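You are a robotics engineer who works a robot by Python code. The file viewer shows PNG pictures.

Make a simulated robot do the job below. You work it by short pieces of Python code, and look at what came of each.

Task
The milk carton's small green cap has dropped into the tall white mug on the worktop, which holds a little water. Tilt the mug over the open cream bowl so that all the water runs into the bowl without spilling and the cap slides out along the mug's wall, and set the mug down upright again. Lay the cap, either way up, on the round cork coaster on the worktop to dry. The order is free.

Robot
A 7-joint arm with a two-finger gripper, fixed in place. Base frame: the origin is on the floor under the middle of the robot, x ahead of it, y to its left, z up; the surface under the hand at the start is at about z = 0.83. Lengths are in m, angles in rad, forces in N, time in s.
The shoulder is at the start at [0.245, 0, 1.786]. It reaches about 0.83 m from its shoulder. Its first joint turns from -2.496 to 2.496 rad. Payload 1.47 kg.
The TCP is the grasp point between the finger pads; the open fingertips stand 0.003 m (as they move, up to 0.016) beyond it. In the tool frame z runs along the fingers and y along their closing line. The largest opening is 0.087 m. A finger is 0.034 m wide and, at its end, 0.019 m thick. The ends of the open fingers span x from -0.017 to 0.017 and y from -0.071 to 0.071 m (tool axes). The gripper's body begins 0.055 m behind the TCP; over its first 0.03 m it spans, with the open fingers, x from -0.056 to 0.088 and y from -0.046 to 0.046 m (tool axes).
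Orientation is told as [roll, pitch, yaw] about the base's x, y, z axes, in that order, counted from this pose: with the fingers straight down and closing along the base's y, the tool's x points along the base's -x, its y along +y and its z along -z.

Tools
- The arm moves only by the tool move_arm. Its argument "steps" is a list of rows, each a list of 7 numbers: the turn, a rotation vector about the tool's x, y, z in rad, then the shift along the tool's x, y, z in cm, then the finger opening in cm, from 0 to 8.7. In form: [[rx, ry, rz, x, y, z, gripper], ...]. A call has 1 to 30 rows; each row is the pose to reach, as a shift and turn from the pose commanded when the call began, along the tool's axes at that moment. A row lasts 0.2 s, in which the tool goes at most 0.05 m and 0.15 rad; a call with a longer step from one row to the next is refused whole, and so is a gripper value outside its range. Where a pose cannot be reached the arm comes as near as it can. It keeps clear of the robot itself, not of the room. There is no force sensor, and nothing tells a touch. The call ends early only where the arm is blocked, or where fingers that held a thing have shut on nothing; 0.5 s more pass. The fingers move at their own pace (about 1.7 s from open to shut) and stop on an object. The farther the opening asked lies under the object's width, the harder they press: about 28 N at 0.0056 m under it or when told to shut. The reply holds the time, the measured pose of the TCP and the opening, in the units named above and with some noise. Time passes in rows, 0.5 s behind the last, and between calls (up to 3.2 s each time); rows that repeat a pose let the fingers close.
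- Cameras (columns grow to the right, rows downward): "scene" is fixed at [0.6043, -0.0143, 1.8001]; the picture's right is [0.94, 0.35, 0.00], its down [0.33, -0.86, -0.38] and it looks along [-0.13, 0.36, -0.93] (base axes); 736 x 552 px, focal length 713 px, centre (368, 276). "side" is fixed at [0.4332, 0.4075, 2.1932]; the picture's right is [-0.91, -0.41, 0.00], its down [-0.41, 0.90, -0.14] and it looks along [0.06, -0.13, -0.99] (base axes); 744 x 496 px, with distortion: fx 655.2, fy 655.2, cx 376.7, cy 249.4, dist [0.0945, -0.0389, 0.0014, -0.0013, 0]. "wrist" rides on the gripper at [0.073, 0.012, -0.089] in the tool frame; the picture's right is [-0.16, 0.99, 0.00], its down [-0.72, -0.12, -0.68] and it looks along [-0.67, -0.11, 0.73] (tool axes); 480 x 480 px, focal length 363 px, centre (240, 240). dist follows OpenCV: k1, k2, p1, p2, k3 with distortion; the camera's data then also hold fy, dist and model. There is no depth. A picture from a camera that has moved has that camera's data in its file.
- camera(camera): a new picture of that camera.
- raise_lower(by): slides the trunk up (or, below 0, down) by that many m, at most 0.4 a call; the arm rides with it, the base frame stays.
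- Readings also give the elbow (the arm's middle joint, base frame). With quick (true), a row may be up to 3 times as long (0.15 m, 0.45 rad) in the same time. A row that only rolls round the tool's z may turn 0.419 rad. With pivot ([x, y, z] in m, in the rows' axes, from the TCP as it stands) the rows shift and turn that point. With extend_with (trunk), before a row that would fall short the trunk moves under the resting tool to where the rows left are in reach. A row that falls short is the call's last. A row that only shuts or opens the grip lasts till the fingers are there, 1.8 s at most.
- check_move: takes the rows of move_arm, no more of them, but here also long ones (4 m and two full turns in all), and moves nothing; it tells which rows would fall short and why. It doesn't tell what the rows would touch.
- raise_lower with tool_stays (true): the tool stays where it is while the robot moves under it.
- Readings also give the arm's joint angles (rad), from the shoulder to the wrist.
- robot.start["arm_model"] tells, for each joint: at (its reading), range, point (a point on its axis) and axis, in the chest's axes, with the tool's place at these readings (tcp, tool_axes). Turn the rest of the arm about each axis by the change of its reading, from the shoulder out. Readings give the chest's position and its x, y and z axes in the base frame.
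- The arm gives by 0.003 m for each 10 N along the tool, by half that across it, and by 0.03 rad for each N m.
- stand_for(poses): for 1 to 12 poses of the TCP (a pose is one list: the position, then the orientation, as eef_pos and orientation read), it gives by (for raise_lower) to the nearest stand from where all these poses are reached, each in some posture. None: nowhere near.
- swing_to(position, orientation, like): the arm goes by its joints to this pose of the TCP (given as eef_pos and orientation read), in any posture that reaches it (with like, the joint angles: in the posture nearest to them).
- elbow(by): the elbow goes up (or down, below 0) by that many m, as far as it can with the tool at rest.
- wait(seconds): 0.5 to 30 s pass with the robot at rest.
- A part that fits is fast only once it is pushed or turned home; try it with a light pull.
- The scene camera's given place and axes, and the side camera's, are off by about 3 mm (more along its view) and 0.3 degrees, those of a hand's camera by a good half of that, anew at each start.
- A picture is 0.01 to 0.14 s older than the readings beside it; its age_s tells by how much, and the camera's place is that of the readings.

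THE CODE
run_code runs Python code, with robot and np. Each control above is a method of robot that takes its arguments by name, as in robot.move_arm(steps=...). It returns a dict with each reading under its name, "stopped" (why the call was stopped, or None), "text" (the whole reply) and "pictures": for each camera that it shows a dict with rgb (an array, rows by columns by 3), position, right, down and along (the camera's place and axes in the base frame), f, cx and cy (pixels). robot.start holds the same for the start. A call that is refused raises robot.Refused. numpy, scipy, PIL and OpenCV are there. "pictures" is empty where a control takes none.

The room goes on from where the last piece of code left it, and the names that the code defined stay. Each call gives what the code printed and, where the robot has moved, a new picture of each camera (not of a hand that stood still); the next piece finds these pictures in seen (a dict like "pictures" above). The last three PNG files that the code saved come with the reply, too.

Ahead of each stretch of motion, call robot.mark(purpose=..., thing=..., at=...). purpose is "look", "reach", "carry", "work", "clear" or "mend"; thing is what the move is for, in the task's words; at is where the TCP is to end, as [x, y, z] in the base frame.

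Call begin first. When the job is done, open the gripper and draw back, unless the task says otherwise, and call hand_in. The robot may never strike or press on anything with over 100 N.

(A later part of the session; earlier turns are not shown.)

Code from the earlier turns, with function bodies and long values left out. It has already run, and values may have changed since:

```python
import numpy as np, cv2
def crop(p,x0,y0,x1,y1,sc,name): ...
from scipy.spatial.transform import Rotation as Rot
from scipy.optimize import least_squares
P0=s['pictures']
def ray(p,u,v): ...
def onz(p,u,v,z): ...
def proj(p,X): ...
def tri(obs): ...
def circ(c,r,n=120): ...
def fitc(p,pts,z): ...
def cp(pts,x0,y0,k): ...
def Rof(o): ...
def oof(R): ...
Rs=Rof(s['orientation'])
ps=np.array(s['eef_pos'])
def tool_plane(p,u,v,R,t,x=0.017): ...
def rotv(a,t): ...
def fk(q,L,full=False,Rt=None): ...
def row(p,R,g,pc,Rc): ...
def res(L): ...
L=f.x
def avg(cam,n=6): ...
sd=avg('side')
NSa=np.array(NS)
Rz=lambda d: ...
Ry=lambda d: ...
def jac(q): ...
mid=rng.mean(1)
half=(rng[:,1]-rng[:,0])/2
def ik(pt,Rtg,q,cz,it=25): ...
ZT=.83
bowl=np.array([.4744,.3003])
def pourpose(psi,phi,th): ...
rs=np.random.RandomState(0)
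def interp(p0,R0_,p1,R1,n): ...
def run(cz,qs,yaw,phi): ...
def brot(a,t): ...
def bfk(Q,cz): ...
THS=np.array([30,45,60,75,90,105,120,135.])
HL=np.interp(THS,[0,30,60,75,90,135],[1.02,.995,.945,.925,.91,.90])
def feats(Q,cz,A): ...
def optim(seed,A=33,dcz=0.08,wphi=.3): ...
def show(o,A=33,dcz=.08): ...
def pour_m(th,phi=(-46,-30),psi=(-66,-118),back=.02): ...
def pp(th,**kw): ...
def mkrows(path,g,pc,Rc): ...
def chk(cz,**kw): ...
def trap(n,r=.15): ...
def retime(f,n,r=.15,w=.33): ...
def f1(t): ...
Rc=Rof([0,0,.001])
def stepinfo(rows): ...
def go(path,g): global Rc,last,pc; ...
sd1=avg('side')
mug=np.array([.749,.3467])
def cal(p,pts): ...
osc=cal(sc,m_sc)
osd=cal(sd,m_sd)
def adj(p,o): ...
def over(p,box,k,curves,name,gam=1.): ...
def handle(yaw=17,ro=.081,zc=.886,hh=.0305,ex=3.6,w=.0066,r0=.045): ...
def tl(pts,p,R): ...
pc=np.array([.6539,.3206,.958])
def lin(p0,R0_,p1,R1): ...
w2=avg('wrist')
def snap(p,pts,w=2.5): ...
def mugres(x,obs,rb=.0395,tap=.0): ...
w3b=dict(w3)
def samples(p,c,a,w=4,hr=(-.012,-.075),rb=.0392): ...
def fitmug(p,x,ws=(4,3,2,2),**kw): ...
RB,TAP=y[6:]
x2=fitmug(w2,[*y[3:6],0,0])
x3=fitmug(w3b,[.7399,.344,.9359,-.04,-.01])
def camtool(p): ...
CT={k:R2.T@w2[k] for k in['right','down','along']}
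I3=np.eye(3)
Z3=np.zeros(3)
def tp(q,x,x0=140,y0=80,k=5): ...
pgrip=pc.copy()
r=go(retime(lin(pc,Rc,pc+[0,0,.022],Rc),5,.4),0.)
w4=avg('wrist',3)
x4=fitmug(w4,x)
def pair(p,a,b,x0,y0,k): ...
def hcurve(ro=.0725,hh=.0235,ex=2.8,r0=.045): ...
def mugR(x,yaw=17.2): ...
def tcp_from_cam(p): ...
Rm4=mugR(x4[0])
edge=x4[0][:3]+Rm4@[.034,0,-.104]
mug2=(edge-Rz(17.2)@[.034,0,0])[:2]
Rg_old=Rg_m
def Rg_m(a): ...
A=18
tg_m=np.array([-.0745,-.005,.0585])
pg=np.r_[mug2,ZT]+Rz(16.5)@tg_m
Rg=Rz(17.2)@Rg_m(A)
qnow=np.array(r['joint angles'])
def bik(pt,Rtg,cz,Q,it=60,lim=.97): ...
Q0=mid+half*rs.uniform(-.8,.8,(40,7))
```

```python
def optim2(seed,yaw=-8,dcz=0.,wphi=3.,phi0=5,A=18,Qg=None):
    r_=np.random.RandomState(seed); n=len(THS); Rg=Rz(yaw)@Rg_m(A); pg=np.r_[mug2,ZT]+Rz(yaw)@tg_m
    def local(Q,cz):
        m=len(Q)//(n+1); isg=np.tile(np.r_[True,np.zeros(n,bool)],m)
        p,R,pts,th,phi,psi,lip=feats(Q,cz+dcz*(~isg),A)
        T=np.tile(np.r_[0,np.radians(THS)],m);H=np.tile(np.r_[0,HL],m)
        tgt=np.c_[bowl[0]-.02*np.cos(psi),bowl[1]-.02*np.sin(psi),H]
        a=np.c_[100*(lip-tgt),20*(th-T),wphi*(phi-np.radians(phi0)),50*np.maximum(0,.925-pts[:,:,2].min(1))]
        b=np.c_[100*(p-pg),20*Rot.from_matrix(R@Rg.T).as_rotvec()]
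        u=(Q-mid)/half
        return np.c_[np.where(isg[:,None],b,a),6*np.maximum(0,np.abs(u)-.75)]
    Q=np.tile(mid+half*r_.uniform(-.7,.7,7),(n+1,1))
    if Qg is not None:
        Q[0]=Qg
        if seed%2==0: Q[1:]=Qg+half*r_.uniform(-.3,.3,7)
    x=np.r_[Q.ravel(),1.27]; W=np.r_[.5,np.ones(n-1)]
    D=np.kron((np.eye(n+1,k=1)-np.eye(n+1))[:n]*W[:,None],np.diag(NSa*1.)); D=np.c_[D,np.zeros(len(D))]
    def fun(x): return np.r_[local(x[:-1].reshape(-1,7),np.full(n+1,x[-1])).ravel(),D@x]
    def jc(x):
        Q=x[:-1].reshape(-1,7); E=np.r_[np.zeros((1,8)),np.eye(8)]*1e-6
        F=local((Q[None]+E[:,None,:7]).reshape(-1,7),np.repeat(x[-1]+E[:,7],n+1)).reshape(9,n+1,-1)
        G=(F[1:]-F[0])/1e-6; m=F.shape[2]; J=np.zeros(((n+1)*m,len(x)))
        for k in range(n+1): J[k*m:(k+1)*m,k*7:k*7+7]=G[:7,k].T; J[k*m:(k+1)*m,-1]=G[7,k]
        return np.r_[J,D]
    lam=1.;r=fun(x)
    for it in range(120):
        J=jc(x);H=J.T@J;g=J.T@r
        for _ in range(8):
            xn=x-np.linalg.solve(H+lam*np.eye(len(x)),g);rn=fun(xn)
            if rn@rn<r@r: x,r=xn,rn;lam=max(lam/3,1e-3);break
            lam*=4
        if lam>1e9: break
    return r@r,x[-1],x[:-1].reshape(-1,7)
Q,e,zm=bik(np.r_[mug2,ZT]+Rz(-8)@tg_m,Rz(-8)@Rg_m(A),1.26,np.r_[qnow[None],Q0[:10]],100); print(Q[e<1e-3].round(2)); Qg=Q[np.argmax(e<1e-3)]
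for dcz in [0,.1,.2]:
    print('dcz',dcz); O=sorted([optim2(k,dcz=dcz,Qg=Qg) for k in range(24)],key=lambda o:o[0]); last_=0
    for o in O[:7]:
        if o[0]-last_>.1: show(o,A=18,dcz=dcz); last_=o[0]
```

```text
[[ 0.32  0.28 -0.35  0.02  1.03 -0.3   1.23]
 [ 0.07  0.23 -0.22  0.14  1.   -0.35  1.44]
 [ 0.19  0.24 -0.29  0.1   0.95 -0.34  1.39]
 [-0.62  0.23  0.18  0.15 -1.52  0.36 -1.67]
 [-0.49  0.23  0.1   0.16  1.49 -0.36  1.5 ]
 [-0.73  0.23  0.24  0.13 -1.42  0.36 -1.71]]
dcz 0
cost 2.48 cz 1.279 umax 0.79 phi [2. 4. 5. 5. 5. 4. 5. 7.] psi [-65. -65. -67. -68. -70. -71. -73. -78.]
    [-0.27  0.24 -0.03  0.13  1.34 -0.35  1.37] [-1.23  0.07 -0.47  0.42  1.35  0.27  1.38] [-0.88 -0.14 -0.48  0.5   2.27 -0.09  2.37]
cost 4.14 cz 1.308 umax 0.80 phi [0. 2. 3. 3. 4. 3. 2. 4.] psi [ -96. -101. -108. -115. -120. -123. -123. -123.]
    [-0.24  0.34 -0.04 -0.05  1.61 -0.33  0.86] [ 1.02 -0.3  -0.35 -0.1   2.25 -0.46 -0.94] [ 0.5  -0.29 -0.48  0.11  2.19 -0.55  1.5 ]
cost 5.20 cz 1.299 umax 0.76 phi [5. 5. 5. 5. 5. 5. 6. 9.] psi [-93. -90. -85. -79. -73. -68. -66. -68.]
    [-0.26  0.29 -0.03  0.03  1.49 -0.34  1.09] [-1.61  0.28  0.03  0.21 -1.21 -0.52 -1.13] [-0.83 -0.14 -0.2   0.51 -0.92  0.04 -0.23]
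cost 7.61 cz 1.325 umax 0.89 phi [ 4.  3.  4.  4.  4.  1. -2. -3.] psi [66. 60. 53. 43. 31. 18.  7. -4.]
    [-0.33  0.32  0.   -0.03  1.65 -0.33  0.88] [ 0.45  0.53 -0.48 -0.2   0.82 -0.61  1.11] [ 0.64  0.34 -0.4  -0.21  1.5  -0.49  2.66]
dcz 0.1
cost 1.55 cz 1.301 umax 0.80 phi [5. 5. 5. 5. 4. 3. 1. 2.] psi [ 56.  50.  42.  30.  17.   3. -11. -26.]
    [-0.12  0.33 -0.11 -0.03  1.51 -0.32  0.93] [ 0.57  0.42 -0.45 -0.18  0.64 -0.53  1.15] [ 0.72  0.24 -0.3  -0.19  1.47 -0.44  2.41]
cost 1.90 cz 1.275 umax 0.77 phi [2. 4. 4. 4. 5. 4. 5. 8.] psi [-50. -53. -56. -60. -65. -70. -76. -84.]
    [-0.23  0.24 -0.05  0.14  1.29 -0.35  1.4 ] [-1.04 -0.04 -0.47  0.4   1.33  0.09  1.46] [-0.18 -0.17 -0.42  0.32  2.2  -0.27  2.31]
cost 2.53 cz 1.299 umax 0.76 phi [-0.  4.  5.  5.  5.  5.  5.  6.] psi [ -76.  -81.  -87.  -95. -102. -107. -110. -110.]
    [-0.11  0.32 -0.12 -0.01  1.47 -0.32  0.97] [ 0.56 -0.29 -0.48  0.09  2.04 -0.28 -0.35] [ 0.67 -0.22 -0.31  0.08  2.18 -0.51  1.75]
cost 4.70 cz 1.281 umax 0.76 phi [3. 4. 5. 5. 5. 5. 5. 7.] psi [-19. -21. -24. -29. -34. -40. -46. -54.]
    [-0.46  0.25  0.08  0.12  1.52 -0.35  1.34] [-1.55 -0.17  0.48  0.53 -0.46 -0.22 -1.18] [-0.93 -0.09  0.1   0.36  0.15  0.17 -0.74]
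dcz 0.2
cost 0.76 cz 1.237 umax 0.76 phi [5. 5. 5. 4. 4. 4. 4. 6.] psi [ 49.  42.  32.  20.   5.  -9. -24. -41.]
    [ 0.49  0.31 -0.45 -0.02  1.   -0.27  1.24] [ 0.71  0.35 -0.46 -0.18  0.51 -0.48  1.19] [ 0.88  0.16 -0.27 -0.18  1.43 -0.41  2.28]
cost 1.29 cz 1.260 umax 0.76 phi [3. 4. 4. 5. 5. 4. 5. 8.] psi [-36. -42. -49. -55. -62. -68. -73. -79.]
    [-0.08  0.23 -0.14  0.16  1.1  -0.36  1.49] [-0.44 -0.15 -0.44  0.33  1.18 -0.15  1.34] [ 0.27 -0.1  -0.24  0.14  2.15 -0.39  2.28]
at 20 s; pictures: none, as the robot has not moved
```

```python
print('box corner',Rs.T@(tri([(adj(P0['scene'],osc),232.5,412.5),(adj(P0['side'],osd),447,87)])[0]-ps), Rs.T@(tri([(adj(P0['scene'],osc),214,453),(adj(P0['side'],osd),458,59)])[0]-ps))
print('sugar',fitc(adj(sd,osd),[(253,331),(275.5,309),(298.5,331.5),(276,354.5)],.875))
A=15; YAW2=-6; Rm4=mugR(x4[0],17.2)
hook_m0=Rm4.T@(pc-edge); hook_m1=Rz(17.2).T@(pgrip-(np.r_[x3[0][:2],edge[2]]+Rz(17.2)@[.034,0,0])); print(hook_m0,hook_m1)
def fset(t):
    y=17.2+(YAW2-17.2)*min(1,t/.85); s_=t**1.5
    return edge+Rz(y)@((1-s_)*(Rz(17.2).T@(pc0-edge))+s_*hook_m1),Rz(y-17.2)@Rc0
pc0,Rc0=pc.copy(),Rc.copy()
mug2=(edge-Rz(YAW2)@[.034,0,0])[:2]; print(mug2,fset(1)[0])
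tg_m=np.array([-.0745,0,.058])-.006*Rg_m(A)[:,2]; pg=np.r_[mug2,ZT]+Rz(YAW2)@tg_m; Rg=Rz(YAW2)@Rg_m(A)
def bez(P,t):
    P=[np.array(p,float) for p in P]
    while len(P)>1: P=[a+(b-a)*t for a,b in zip(P,P[1:])]
    return P[0]
def mkswing(dz):
    p0=fset(1)[0]; M=Rz(YAW2); p1=pg+M@[0,-.04,.012]+[0,0,dz]
    def f(t):
        s_=np.clip((t-.08)/.92,0,1)
        return bez([p0,p0+M@[-.04,0,.04],p1+M@[-.03,0,0],p1],t),Rz(YAW2+90*s_)@Rg_old(33+(A-33)*s_**2)
    return f
def chk2(dz,dcz,**kw):
    sh=np.array([0,0,dz]); f=mkswing(dz)
    path=[fset(.5),fset(1)]+[f(t) for t in(.2,.4,.6,.8,1)]+[(pg+sh,Rg)]; sh=sh-[0,0,dcz]
    path.append((pg+sh+[-.01,0,.08],Rg))
    for th in [30,45,60,75,90,105,120,135,145,135,120,105,90,75,60,45,30]:
        p,R=pp(th,**kw); path.append((p+sh,R))
    path.append((pg+sh+[-.01,0,.08],Rg)); path.append((pg+[0,0,dz],Rg))
    return robot.check_move(steps=mkrows(path,0,pc,Rc))['text']
for dz in[.05,.07,.09]:
    for psi in[(-62,-76),(-50,-60),(-75,-85)]: print(dz,psi,chk2(dz,0,phi=(3,5),psi=psi))
```

```text
box corner [-0.0546  0.0134 -0.0647] [-0.0576 -0.0182 -0.087 ]
sugar [0.6233 0.4713 0.0449 0.0001]
[-0.092  -0.0013  0.0692] [-0.0922 -0.0001  0.0691]
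[0.7163 0.351 ] [0.6584 0.357  0.8993]
0.05 (-62, -76) would fall short: row 2, 6, 7, 8, 9, 10, 27, 28 (row 2: the arm can't take that pose from this posture; short by 0.016 m and 0.122 rad; another posture of the arm reaches the last pose; with extend_with the robot looks for a place from which the rows are in reach)
0.05 (-50, -60) would fall short: row 2, 6, 7, 8, 9, 10, 27, 28 (row 2: the arm can't take that pose from this posture; short by 0.016 m and 0.122 rad; another posture of the arm reaches the last pose; with extend_with the robot looks for a place from which the rows are in reach)
0.05 (-75, -85) would fall short: row 2, 6, 7, 8, 9, 10, 27, 28 (row 2: the arm can't take that pose from this posture; short by 0.016 m and 0.122 rad; another posture of the arm reaches the last pose; with extend_with the robot looks for a place from which the rows are in reach)
0.07 (-62, -76) would fall short: row 2, 6, 7, 8, 9, 10, 27, 28 (row 2: the arm can't take that pose from this posture; short by 0.016 m and 0.122 rad; another posture of the arm reaches the last pose; with extend_with the robot looks for a place from which the rows are in reach)
0.07 (-50, -60) would fall short: row 2, 6, 7, 8, 9, 10, 27, 28 (row 2: the arm can't take that pose from this posture; short by 0.016 m and 0.122 rad; another posture of the arm reaches the last pose; with extend_with the robot looks for a place from which the rows are in reach)
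0.07 (-75, -85) would fall short: row 2, 6, 7, 8, 9, 10, 27, 28 (row 2: the arm can't take that pose from this posture; short by 0.016 m and 0.122 rad; another posture of the arm reaches the last pose; with extend_with the robot looks for a place from which the rows are in reach)
0.09 (-62, -76) would fall short: row 2, 6, 7, 8, 9, 10, 27, 28 (row 2: the arm can't take that pose from this posture; short by 0.016 m and 0.122 rad; another posture of the arm reaches the last pose; with extend_with the robot looks for a place from which the rows are in reach)
0.09 (-50, -60) would fall short: row 2, 6, 7, 8, 9, 10, 27, 28 (row 2: the arm can't take that pose from this posture; short by 0.016 m and 0.122 rad; another posture of the arm reaches the last pose; with extend_with the robot looks for a place from which the rows are in reach)
0.09 (-75, -85) would fall short: row 2, 6, 7, 8, 9, 10, 27, 28 (row 2: the arm can't take that pose from this posture; short by 0.016 m and 0.122 rad; another posture of the arm reaches the last pose; with extend_with the robot looks for a place from which the rows are in reach)
at 24 s; pictures: scene, wrist, side
```

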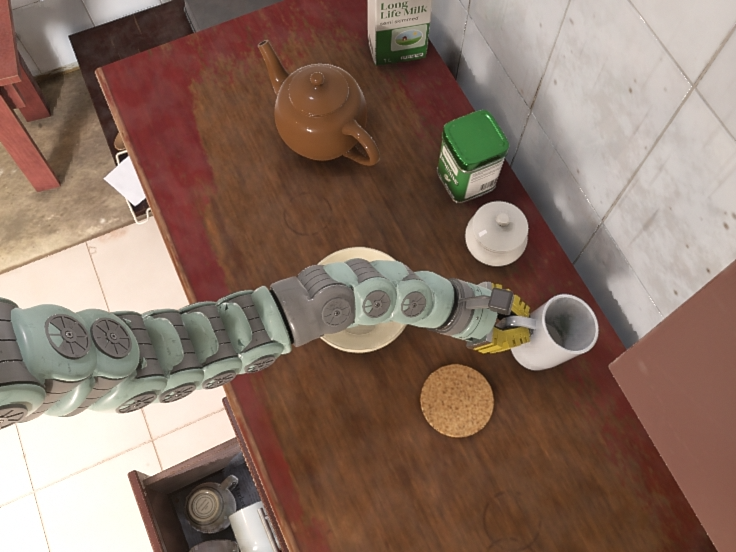

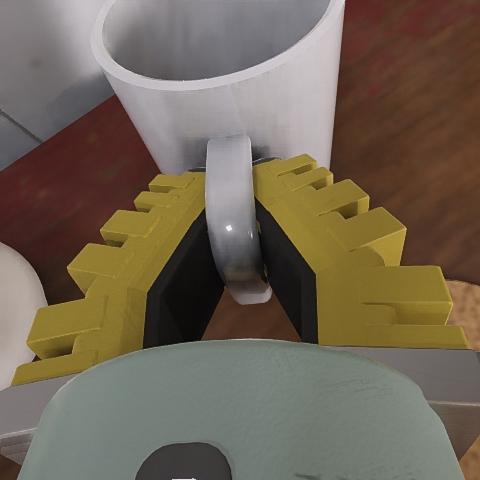

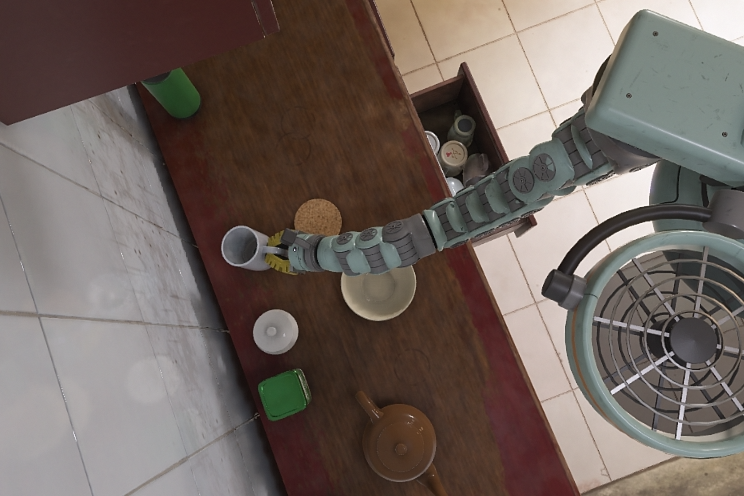

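```python
path=retime(fset,9,.3)
t_=robot.check_move(steps=mkrows([(pc+[0,0,.075],Rc)]+[(p+[0,0,.075],R) for p,R in path],0,pc,Rc))['text']; print(t_)
if t_.startswith('every'):
    robot.mark(purpose='mend',thing='tall white mug',at=list(map(float,path[-1][0])))
    r=robot.raise_lower(by=-.075,tool_stays=True); print(r['text'])
    t_=robot.check_move(steps=mkrows(path,0,pc,Rc))['text']; print(t_)
    if t_.startswith('every') and np.linalg.norm(np.array(r['eef_pos'])-pc)<.004: r=go(path,0.)
```

```text
every row is in reach
time: 29.1
eef_pos: [0.6828, 0.3258, 0.9204]
orientation: [-0.008, 0.998, -2.848]
finger_gap: 0.0
joint angles: [-0.749, 0.18, -0.063, 0.337, -0.586, -0.333, -2.595]
elbow: [0.3927, 0.167, 0.9999]
trunk travel left (down, up): [-0.635, 0.605]
chest position: [-0.0003, 0.0005, 1.2599]
chest axes: [[1.0, 0.0, -0.0003], [0.0, 1.0, -0.0001], [0.0003, 0.0001, 1.0]]
every row is in reach
time: 31.5
eef_pos: [0.6576, 0.3587, 0.9003]
orientation: [-0.009, 0.997, 3.031]
finger_gap: 0.0
joint angles: [-1.026, 0.307, -0.021, 0.141, -1.009, -0.394, -1.723]
elbow: [0.3859, 0.2475, 1.0413]
joints allow a turn about the tool's z of: [4.712, -1.92]
trunk travel left (down, up): [-0.635, 0.605]
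chest position: [-0.0001, 0.0006, 1.26]
chest axes: [[1.0, 0.0, 0.0], [0.0, 1.0, 0.0001], [0.0, -0.0001, 1.0]]
err [-0.0008  0.0017  0.001 ] [ 0.0046 -0.0027  0.0017]
at 31 s; pictures: scene, wrist, side
```

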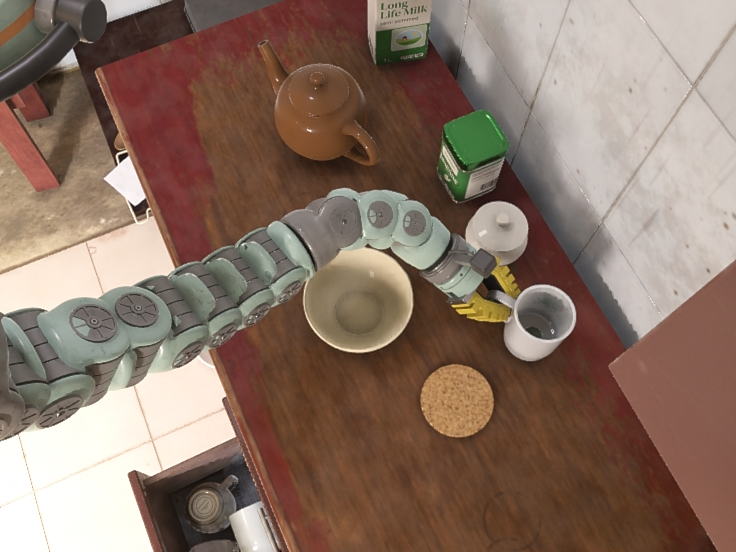

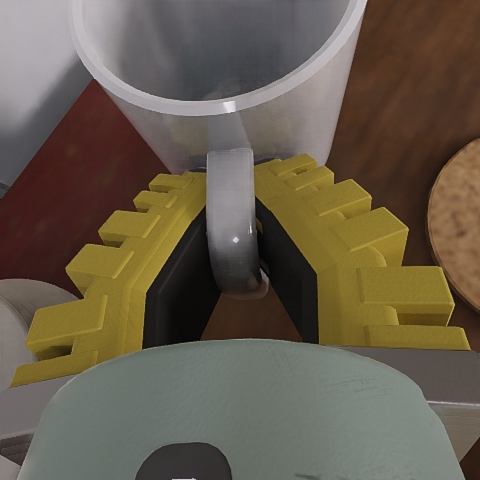

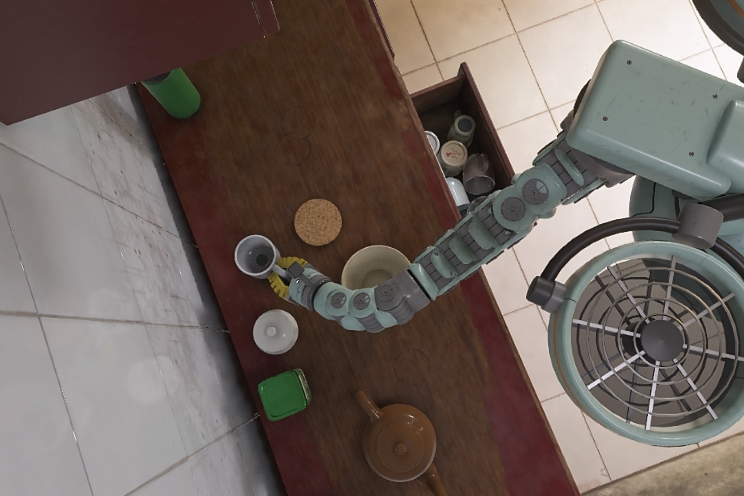

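```python
w5=avg('wrist',3)
rim0=[(70,20),(85,65),(125,98),(200,116),(270,101),(325,65),(360,18)]; S0=[(115,108),(155,155),(355,55),(338,125)]
x=least_squares(lambda y:mugres(y,[(w5,rim0,S0,1)],RB,TAP),[.716,.35,.936,0,0]).x
x5=fitmug(w5,x); print(x5[:2]); mug2=x5[0][:2]
for q,z in[((230.5,150),.916),((233,235),.915),((245,297),.89)]:
    d=mug2-onz(w5,*q,z)[:2]; print(np.degrees(np.arctan2(d[1],d[0])),np.linalg.norm(d))
qnow=np.array(r['joint angles']); CZ=1.26
YAW2=-8; M=Rz(YAW2); pg=np.r_[mug2,ZT]+M@tg_m; Rg=M@Rg_m(A)
p_out=pc+Rz(-6)@[-.028,-.003,.035]; R_out=Rz(4)@Rc
qo,e,_=ik(p_out,R_out,qnow,CZ,6); print(qo,e)
pre2=pg+M@[-.002,-.045,.022]
qs,e,_=ik(pre2,Rg,np.array([-.45,.23,.1,.15,-1.7,.36,-1.7]),CZ,12); print(qs,e)
for t in np.linspace(0,1,11):
    p,R,pts=bfk((qo+(qs-qo)*t)[None],CZ); X=np.r_[pts[0],p-.07*R[0,:,2]]
    dr=np.linalg.norm(X[:,:2]-bowl,axis=1)-.076
    print(M.T@(p[0]-np.r_[mug2,ZT]),R[0,:,2].round(2),'bowl clear %.3f'%(np.hypot(dr,X[:,2]-.89).min()-.055))
```

```text
(array([ 0.7113,  0.3519,  0.9356,  0.0003, -0.0007]), np.float64(0.01792146724832744))
-7.967154494872704 0.039070050574587345
-8.483123858608277 0.06403691734301274
-8.833158893783263 0.07859970986824824
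[-1.0502  0.2425 -0.0428  0.2727 -0.9531 -0.4511 -2.031 ] 5.983350846090316e-10
[-0.5265  0.1687  0.1894  0.2427 -1.5036  0.372  -1.5077] 7.252492927393257e-10
[-0.081  -0.0063  0.1043] [ 0.84 -0.03 -0.54] bowl clear 0.036
[-0.0418  0.0009  0.1297] [ 0.92  0.07 -0.39] bowl clear 0.061
[-0.0131  0.0064  0.1545] [ 0.95  0.18 -0.24] bowl clear 0.079
[0.005  0.0112 0.1752] [ 0.95  0.3  -0.11] bowl clear 0.072
[0.013  0.0151 0.1888] [ 0.9   0.43 -0.01] bowl clear 0.067
[0.0124 0.0175 0.193 ] [0.83 0.56 0.05] bowl clear 0.063
[0.0045 0.017  0.187 ] [0.72 0.69 0.07] bowl clear 0.064
[-0.0093  0.0116  0.1708] [0.6  0.8  0.03] bowl clear 0.070
[-0.0278 -0.0005  0.146 ] [ 0.45  0.89 -0.04] bowl clear 0.075
[-0.0503 -0.021   0.1151] [ 0.3   0.94 -0.15] bowl clear 0.056
[-0.0765 -0.0508  0.0816] [ 0.13  0.96 -0.26] bowl clear 0.033
at 31 s; pictures: none, as the robot has not moved
```

```python
def cyl_d(X,c,r,zt):
    dr=np.linalg.norm(X[...,:2]-c,axis=-1)-r; dz=X[...,2]-zt
    return np.hypot(np.maximum(dr,0),np.maximum(dz,0))+np.minimum(np.maximum(dr,dz),0)
def jpath(qa,pb,Rb,qb,n=10):
    def fun(x):
        Q=np.r_[qa[None],x.reshape(-1,7)]; p,R,pts=bfk(Q,CZ); X=np.concatenate([pts,(p-.07*R[:,:,2])[:,None]],1)
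        tips=np.stack([p+.006*R[:,:,2]+s_*.022*R[:,:,1] for s_ in(-1,1)],1)
        return np.r_[(np.diff(Q,axis=0)*NSa).ravel(),6*np.diff(p,axis=0).ravel(),10*np.diff(p,2,axis=0).ravel(),200*(p[-1]-pb),40*Rot.from_matrix(R[-1]@Rb.T).as_rotvec(),
            60*np.maximum(0,.085-cyl_d(X[1:],bowl,.076,.89)).ravel(),60*np.maximum(0,.04-cyl_d(tips[1:-1],mug2,.04,.936)).ravel()]
    Q=np.r_[qa[None],least_squares(fun,(qa+(qb-qa)*np.linspace(0,1,n+1)[1:,None]).ravel()).x.reshape(-1,7)]; return Q
YAW2=-8.5; M=Rz(YAW2); pg=np.r_[mug2,ZT]+M@tg_m; Rg=M@Rg_m(A); pre2=pg+M@[-.002,-.045,.02]
p_out=pc+Rz(-6)@[-.025,-.001,.028]; R_out=Rz(-3)@Rg_old(28); qo,e,_=ik(p_out,R_out,qnow,CZ,3); print(e)
QP=jpath(qo,pre2,Rg,qs); p,R,pts=bfk(QP,CZ)
print(np.c_[(p-np.r_[mug2,ZT])@M,R[:,:,2],QP].round(3))
path=list(zip(p,R))+[(pg,Rg)]
print(robot.check_move(steps=mkrows(path,2,pc,Rc))['text'])
```

```text
0.00038672830265698436
[[-0.078 -0.005  0.097  0.882 -0.046 -0.469 -1.09   0.247 -0.025  0.238 -1.049 -0.428 -1.876]
 [-0.089  0.011  0.114  0.934  0.105 -0.343 -1.146  0.208 -0.     0.274 -1.102 -0.378 -1.834]
 [-0.09   0.024  0.128  0.936  0.296 -0.189 -1.158  0.168  0.043  0.297 -1.134 -0.291 -1.808]
 [-0.086  0.03   0.139  0.876  0.477 -0.067 -1.127  0.138  0.095  0.31  -1.139 -0.196 -1.78 ]
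 [-0.084  0.03   0.148  0.772  0.636  0.01  -1.073  0.118  0.151  0.315 -1.133 -0.099 -1.752]
 [-0.084  0.023  0.151  0.633  0.774  0.033 -1.009  0.107  0.213  0.314 -1.135  0.001 -1.724]
 [-0.087  0.011  0.145  0.499  0.866  0.006 -0.932  0.103  0.249  0.311 -1.137  0.09  -1.696]
 [-0.092 -0.005  0.135  0.364  0.93  -0.051 -0.863  0.105  0.284  0.302 -1.143  0.177 -1.668]
 [-0.095 -0.024  0.121  0.238  0.963 -0.129 -0.809  0.114  0.314  0.286 -1.16   0.257 -1.64 ]
 [-0.092 -0.041  0.103  0.142  0.965 -0.218 -0.78   0.133  0.336  0.258 -1.201  0.326 -1.608]
 [-0.077 -0.051  0.08   0.143  0.955 -0.259 -0.759  0.158  0.32   0.212 -1.235  0.352 -1.572]]
every row is in reach
at 31 s; pictures: scene, wrist, side
```

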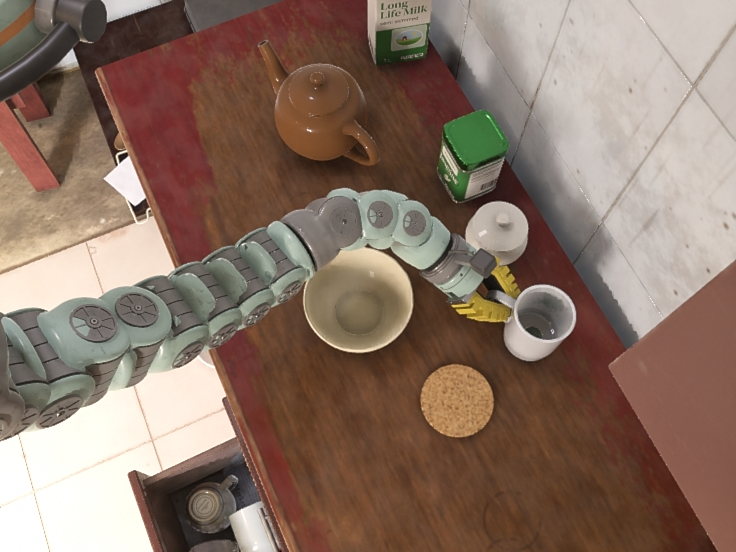

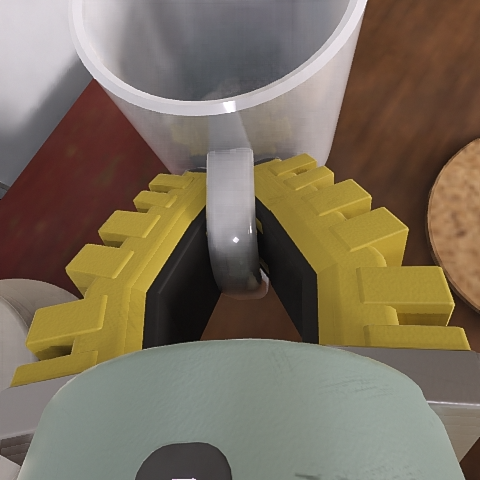

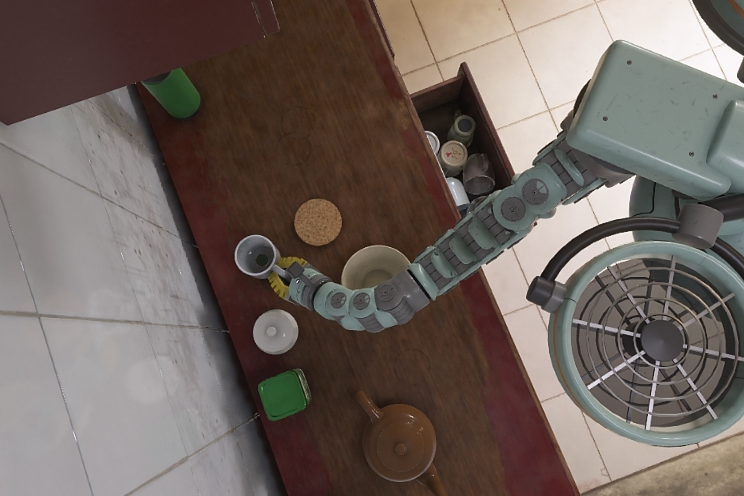

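```python
from scipy.interpolate import CubicSpline
def spl(path):
    P=np.array([a for a,b in path]); R0_=path[len(path)//2][1]; V=np.array([Rot.from_matrix(R0_.T@b).as_rotvec() for a,b in path])
    d=np.hypot(np.linalg.norm(np.diff(P,axis=0),axis=1),.2*np.linalg.norm(np.diff(V,axis=0),axis=1)); S=np.r_[0,np.cumsum(d)]/d.sum()
    cs=CubicSpline(S,np.c_[P,V],bc_type='natural'); return lambda t:(cs(t)[:3],R0_@Rot.from_rotvec(cs(t)[3:]).as_matrix())
p,R,pts=bfk(QP,CZ); way=[(pc,Rc)]+list(zip(p,R))[:-1]+[(pre2,Rg)]
path=[(pc,Rc)]+retime(spl(way),22,.18); g=[2.4]*10+[1.6]*13
rows=mkrows(path,g,pc,Rc); print(stepinfo(rows)); t_=robot.check_move(steps=rows)['text']; print(t_)
if t_.startswith('every'):
    robot.mark(purpose='mend',thing='tall white mug',at=list(map(float,pg)))
    r=go(path,g)
```

```text
(np.float64(0.12067225435883783), np.float64(0.11981005568444493), np.float64(1.8733912149375185))
every row is in reach
time: 37.0
eef_pos: [0.6261, 0.3124, 0.9084]
orientation: [0.015, 1.308, -1.701]
finger_gap: 0.0173
joint angles: [-0.937, 0.147, 0.408, 0.18, -1.037, 0.349, -1.639]
elbow: [0.4556, 0.0384, 0.9968]
joints allow a turn about the tool's z of: [5.76, -1.396]
trunk travel left (down, up): [-0.635, 0.605]
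chest position: [-0.0001, 0.0006, 1.26]
chest axes: [[1.0, 0.0, 0.0], [0.0, 1.0, -0.0001], [0.0, 0.0001, 1.0]]
err [-0.0021 -0.0005 -0.0012] [-0.0015 -0.0037  0.0037]
at 37 s; pictures: scene, wrist, side
```

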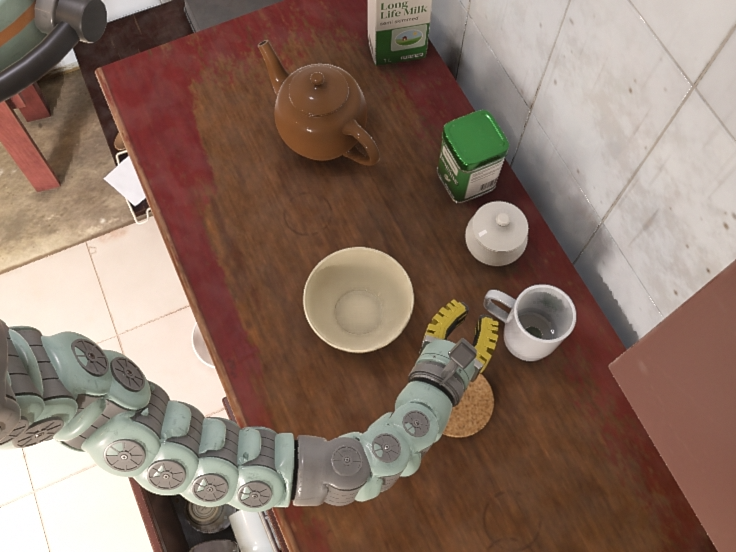

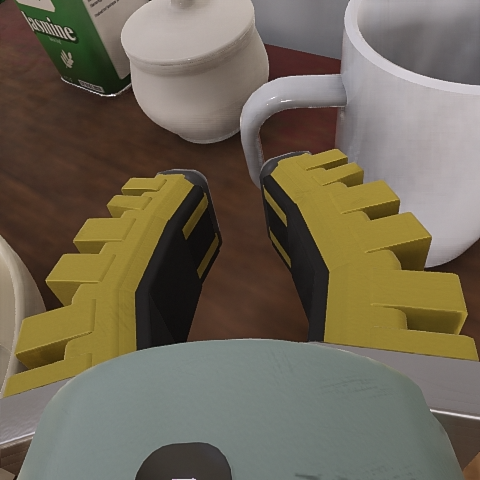

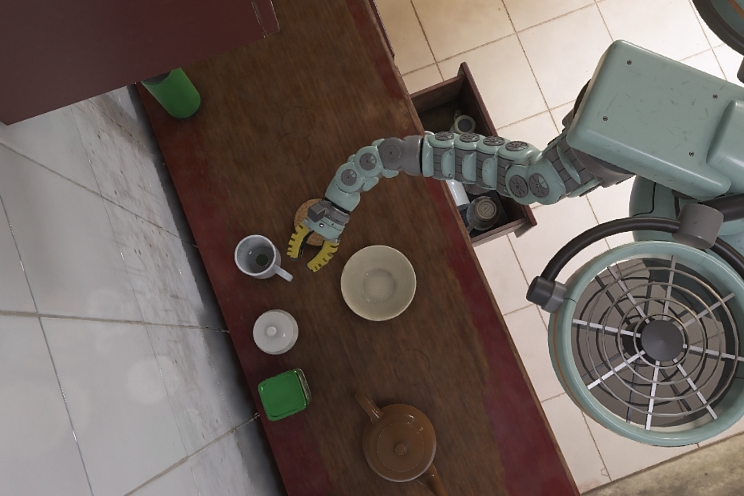

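```python
w6=avg('wrist'); sc6=avg('scene'); sd6=avg('side'); t6,R6=tcp_from_cam(w6); print(t6,pc,fk(np.array(r['joint angles']),L)[0]+r['chest position'])
mug_orig=mug.copy(); mug=mug2.copy()
H=handle(-8.5,.0783,.8875,.029,2.9,.0066)+handle(-8.5,.071,.8875,.022,2.8,.0066)[1:]+[(circ([*mug,.9356],.0402),(0,200,0)),(circ([*mug,.832],.0375),(0,200,0))]
over(w6,(220,0,480,280),5,H,'a.png',.7); over(adj(sc6,osc),(475,275,585,370),11,H,'b.png'); over(adj(sd6,osd),(228,228,303,293),15,H,'c.png',.7)
```

```text
[0.6265 0.3146 0.9097] [0.6282 0.3129 0.9096] [0.6275 0.3126 0.909 ]
at 37 s; pictures: a.png, b.png, c.png
```

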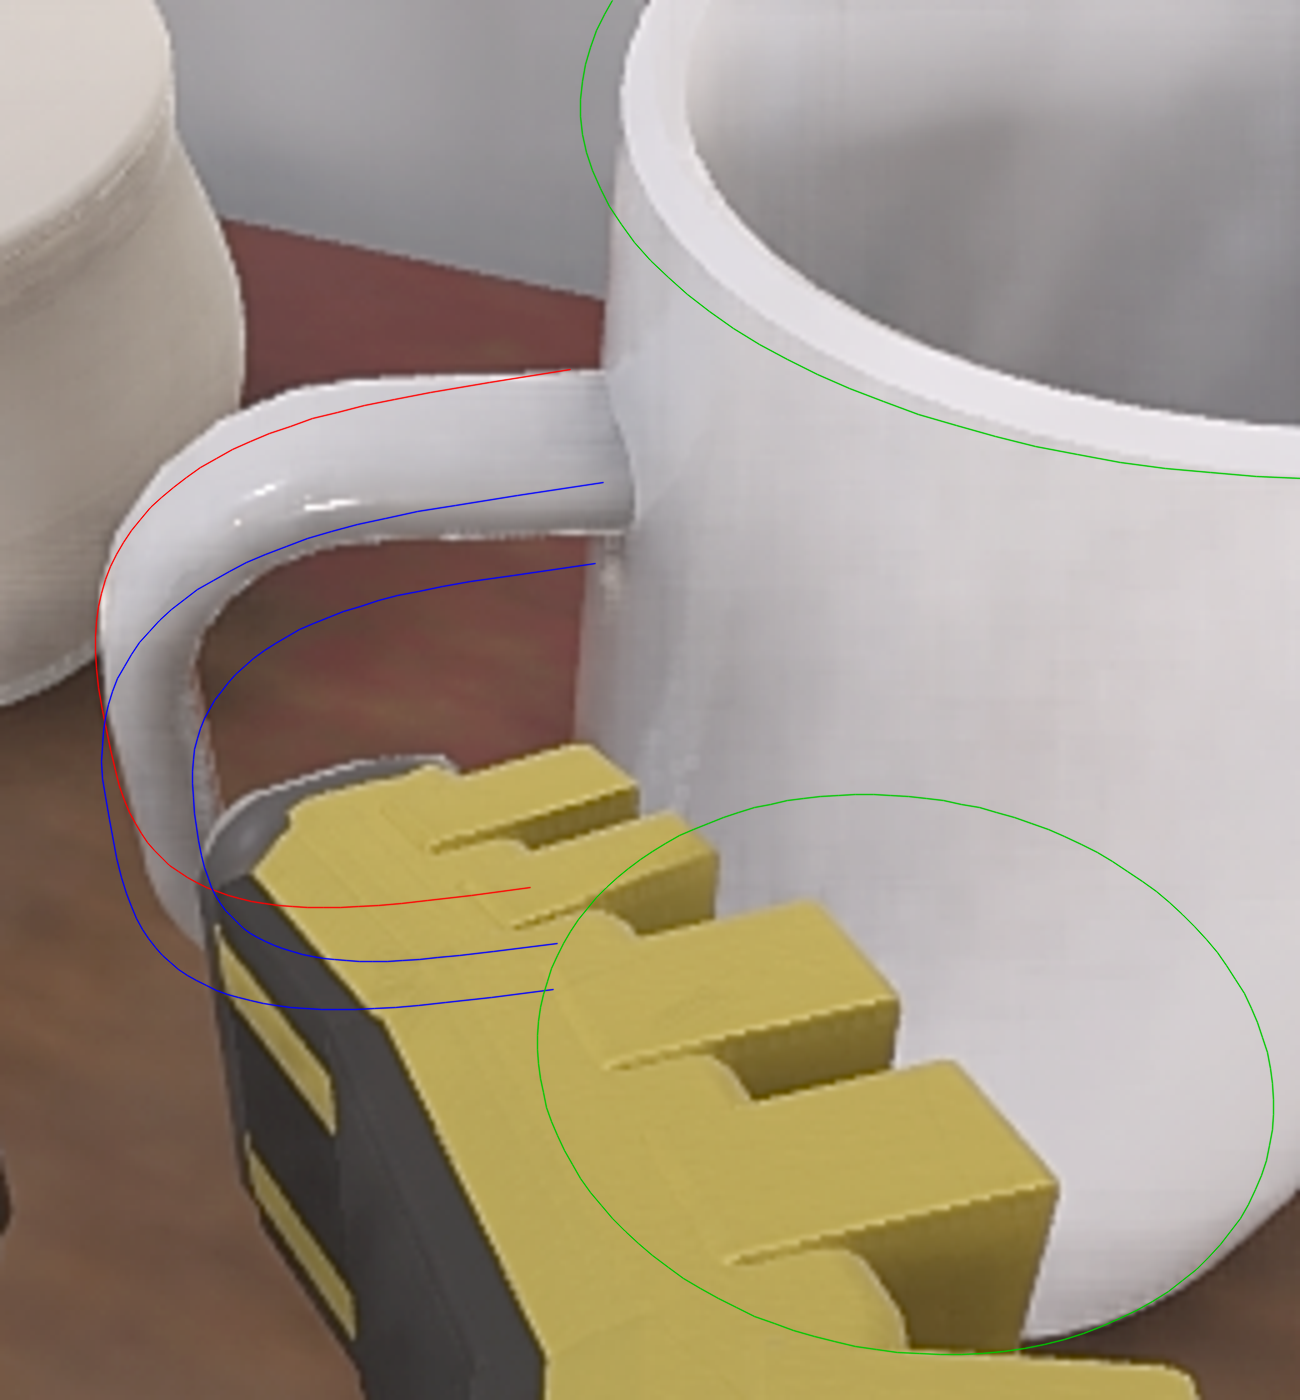

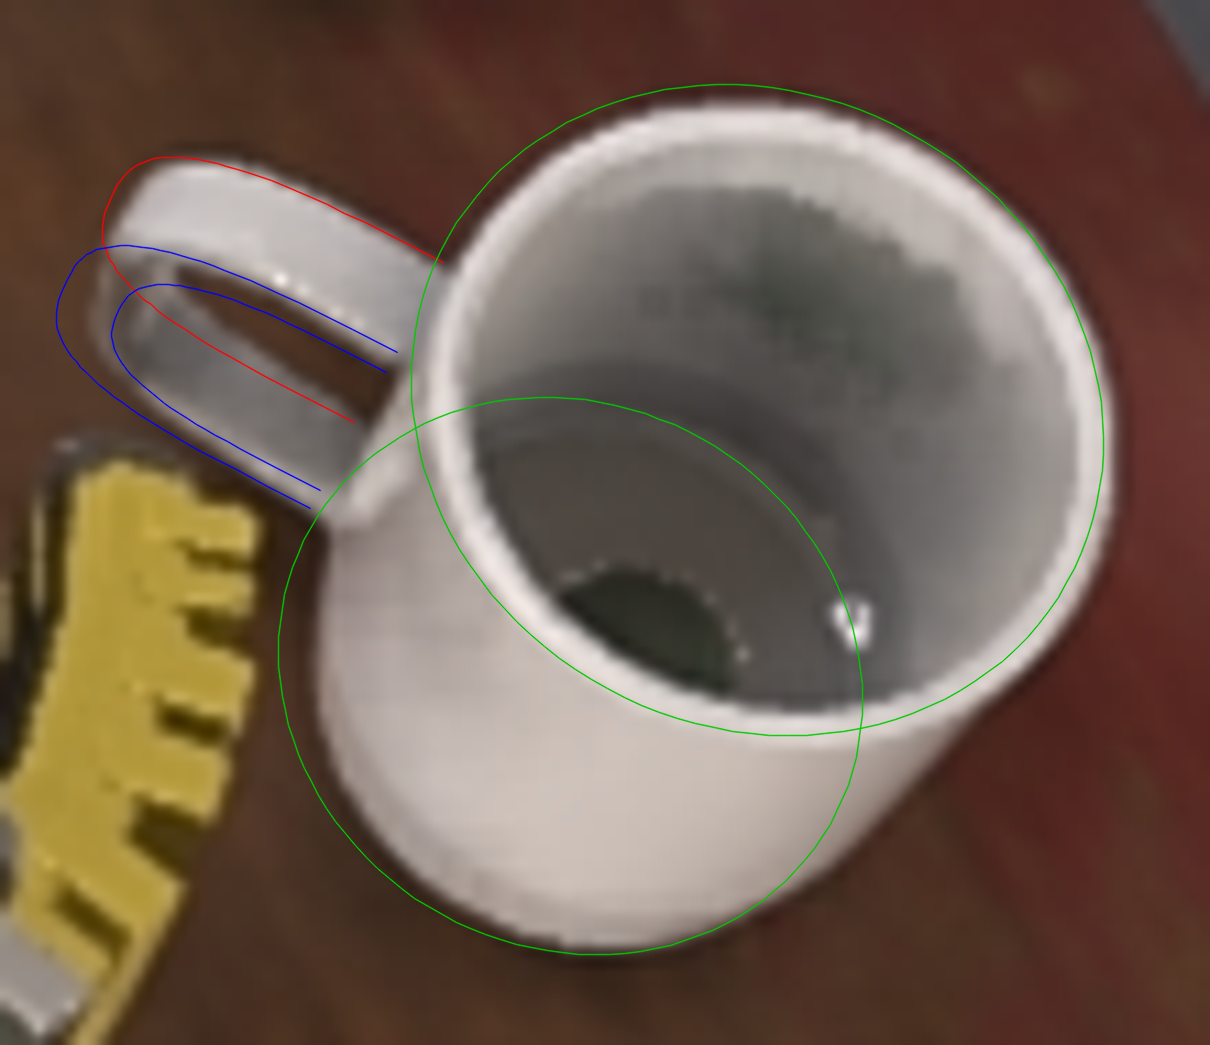

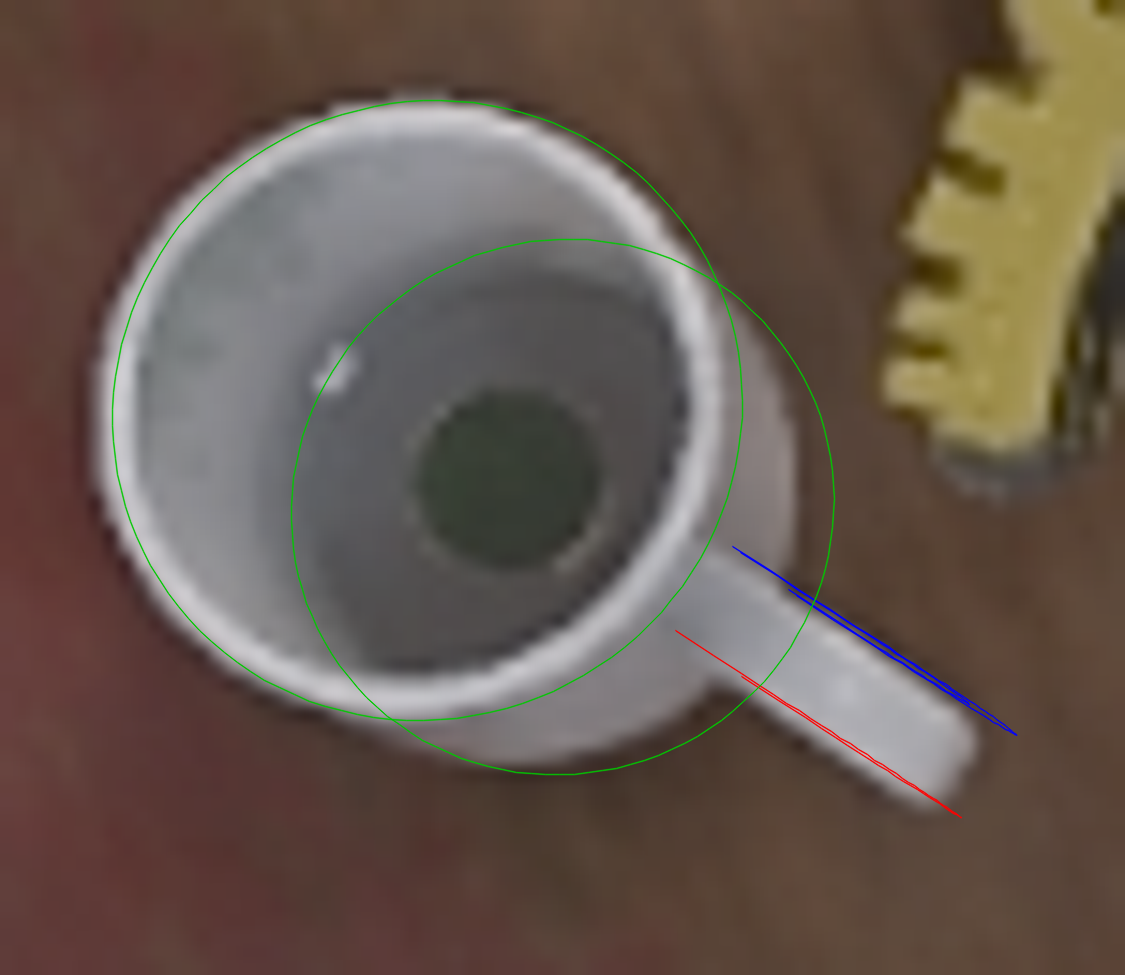

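```python
rim6=snap(w6,cp([(648,8),(622,90),(645,190),(720,275),(850,360),(1000,425),(1150,462),(1285,478)],220,0,5),2)
for z in[.933,.9356]: print(fitc(w6,rim6,z))
f=least_squares(lambda y:mugres(np.r_[y,0,0],[(w6,rim6,cp([(606,280),(578,660)],220,0,5),1)],RB,TAP),[*mug2,.935]); print(f.x,f.fun.round(2))
c6=f.x; M=Rz(-9)
def onpl(p,u,v,off):
    d=ray(p,u,v); n=M[:,1]; X=p['position']+d*((c6+n*off-p['position'])@n)/(d@n); return (round(float((X-c6)@M[:,0]),4),round(float(X[2]),4))
print('outer',[onpl(w6,220+u/5,v/5,o) for u,v,o in[(600,371,.005),(400,377,.005),(250,408,.005),(140,495,.004),(100,600,.002),(107,720,0),(130,820,-.001),(160,900,-.003),(200,945,-.004)]])
print('inner',[onpl(w6,220+u/5,v/5,o) for u,v,o in[(600,535,-.005),(400,540,-.005),(280,565,-.005),(205,630,-.003),(203,700,0),(220,800,0)]])
mug3=c6[:2]; pg=np.r_[mug3,ZT]+M@tg_m; Rg=M@Rg_m(A)
def chk3(dcz,lift=.085,**kw):
    sh=np.array([0,0,-dcz]); path=[(pg,Rg),(pg+sh+[-.01,0,lift],Rg)]
    for th in [30,45,60,75,90,105,120,135,145,135,120,105,90,75,60,45,30]:
        p,R=pp(th,**kw); path.append((p+sh,R))
    path+=[path[1],path[0]]
    return robot.check_move(steps=mkrows(path,0,pc,Rc))['text'][:150]
for dcz in[0,.1,.2]:
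    for psi in[(-62,-76),(-36,-70),(-15,-50),(20,-40)]: print(dcz,psi,chk3(dcz,phi=(3,5),psi=psi))
```

```text
[0.7171 0.3548 0.0418 0.0001]
[0.7138 0.3508 0.0402 0.    ]
[0.7137 0.3507 0.9357] [-0.11  0.05 -0.06  0.02 -0.04 -0.02 -0.02  0.05  0.12  0.02]
outer [(-0.0398, 0.9175), (-0.0544, 0.9195), (-0.0655, 0.9188), (-0.0745, 0.9135), (-0.0788, 0.9058), (-0.0799, 0.8949), (-0.0795, 0.8837), (-0.078, 0.8748), (-0.0749, 0.8689)]
inner [(-0.041, 0.911), (-0.0556, 0.9131), (-0.0645, 0.9124), (-0.0707, 0.9056), (-0.0716, 0.8957), (-0.0713, 0.8837)]
0 (-62, -76) would fall short: row 3, 4, 5, 6, 7, 8, 20, 21 (row 3: joint 5 at its end (1 is at the shoulder); short by 0.131 m and 0.611 rad; another posture of t
0 (-36, -70) would fall short: row 3, 4, 5, 6, 7, 15, 16, 17, 18, 19, 20 (row 3: joint 5 at its end (1 is at the shoulder); short by 0.089 m and 0.262 rad; another
0 (-15, -50) would fall short: row 3, 4, 5, 6, 16, 17, 18, 19, 20 (row 3: joint 4 at its end (1 is at the shoulder); short by 0.069 m and 0.122 rad; another postur
0 (20, -40) every row is in reach
0.1 (-62, -76) every row is in reach
0.1 (-36, -70) every row is in reach
0.1 (-15, -50) every row is in reach
0.1 (20, -40) every row is in reach
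0.2 (-62, -76) would fall short: row 2, 3, 4, 11, 20, 21 (row 2: the arm can't take that pose from this posture; short by 0.073 m and 0.0 rad; another posture of the
0.2 (-36, -70) would fall short: row 2, 3, 20, 21 (row 2: the arm can't take that pose from this posture; short by 0.073 m and 0.0 rad; another posture of the arm re
0.2 (-15, -50) would fall short: row 2, 3, 20, 21 (row 2: the arm can't take that pose from this posture; short by 0.073 m and 0.0 rad; another posture of the arm re
0.2 (20, -40) would fall short: row 2, 3, 11, 20, 21 (row 2: the arm can't take that pose from this posture; short by 0.073 m and 0.0 rad; another posture of the ar
at 37 s; pictures: scene, wrist, side
```

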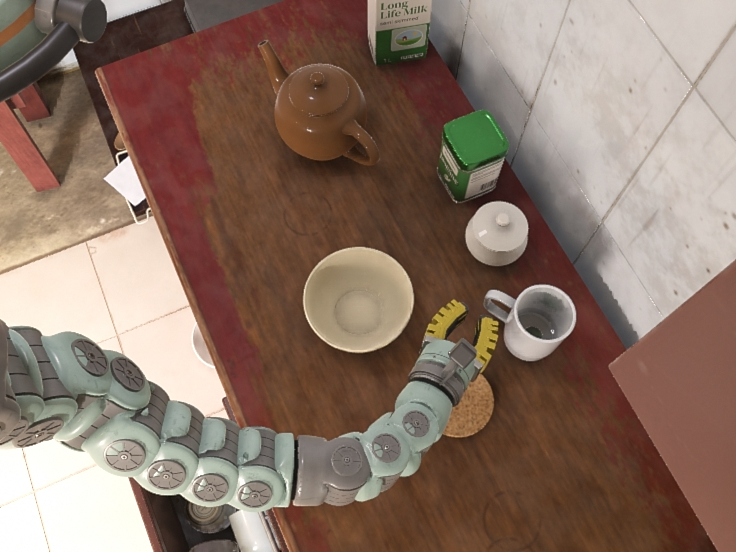

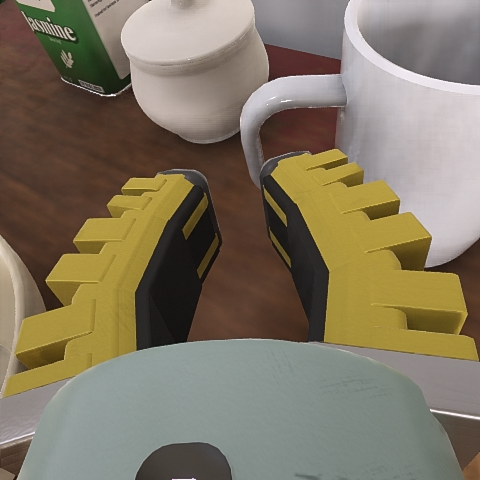

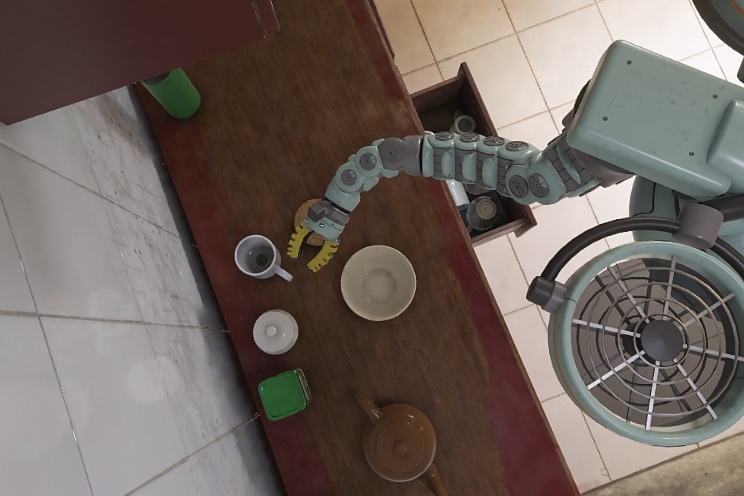

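```python
mug3=np.array([.714,.3514]); tg_m=np.array([-.0758,0,.0595])-.0065*Rg_m(A)[:,2]; pg=np.r_[mug3,ZT]+M@tg_m; Rg=M@Rg_m(A)
pc=np.array([.6272,.3131,.9091]); p0_=pc.copy(); fl=lin(pc,Rc,pg,Rg)
fin=lambda t:(bez([p0_,pg+M@[0,-.036,.001],pg+M@[0,-.025,.001],pg],t),fl(min(1,2*t))[1])
path=retime(fin,9,.35); t_=robot.check_move(steps=mkrows(path,1.6,pc,Rc))['text']; print(t_)
if t_.startswith('every'):
    robot.mark(purpose='reach',thing='tall white mug',at=list(map(float,pg)))
    r=go(path,1.6); w7=avg('wrist',4); sd7=avg('side',4)
    over(w7,(150,60,400,310),5,[],'a.png',.6); over(sd7,(250,240,320,300),16,[],'b.png',.6)
```

```text
every row is in reach
time: 39.2
eef_pos: [0.6384, 0.358, 0.8911]
orientation: [0.015, 1.309, -1.712]
finger_gap: 0.0173
joint angles: [-0.951, 0.239, 0.328, 0.08, -1.162, 0.358, -1.859]
elbow: [0.4715, 0.0911, 1.0058]
joints allow a turn about the tool's z of: [5.585, -1.222]
trunk travel left (down, up): [-0.635, 0.605]
chest position: [-0.0001, 0.0006, 1.26]
chest axes: [[1.0, 0.0, 0.0], [0.0, 1.0, -0.0001], [0.0, 0.0001, 1.0]]
err [ 0.0002  0.0009 -0.0001] [-0.0006 -0.0038  0.0014]
at 39 s; pictures: scene, wrist, side, a.png, b.png
```

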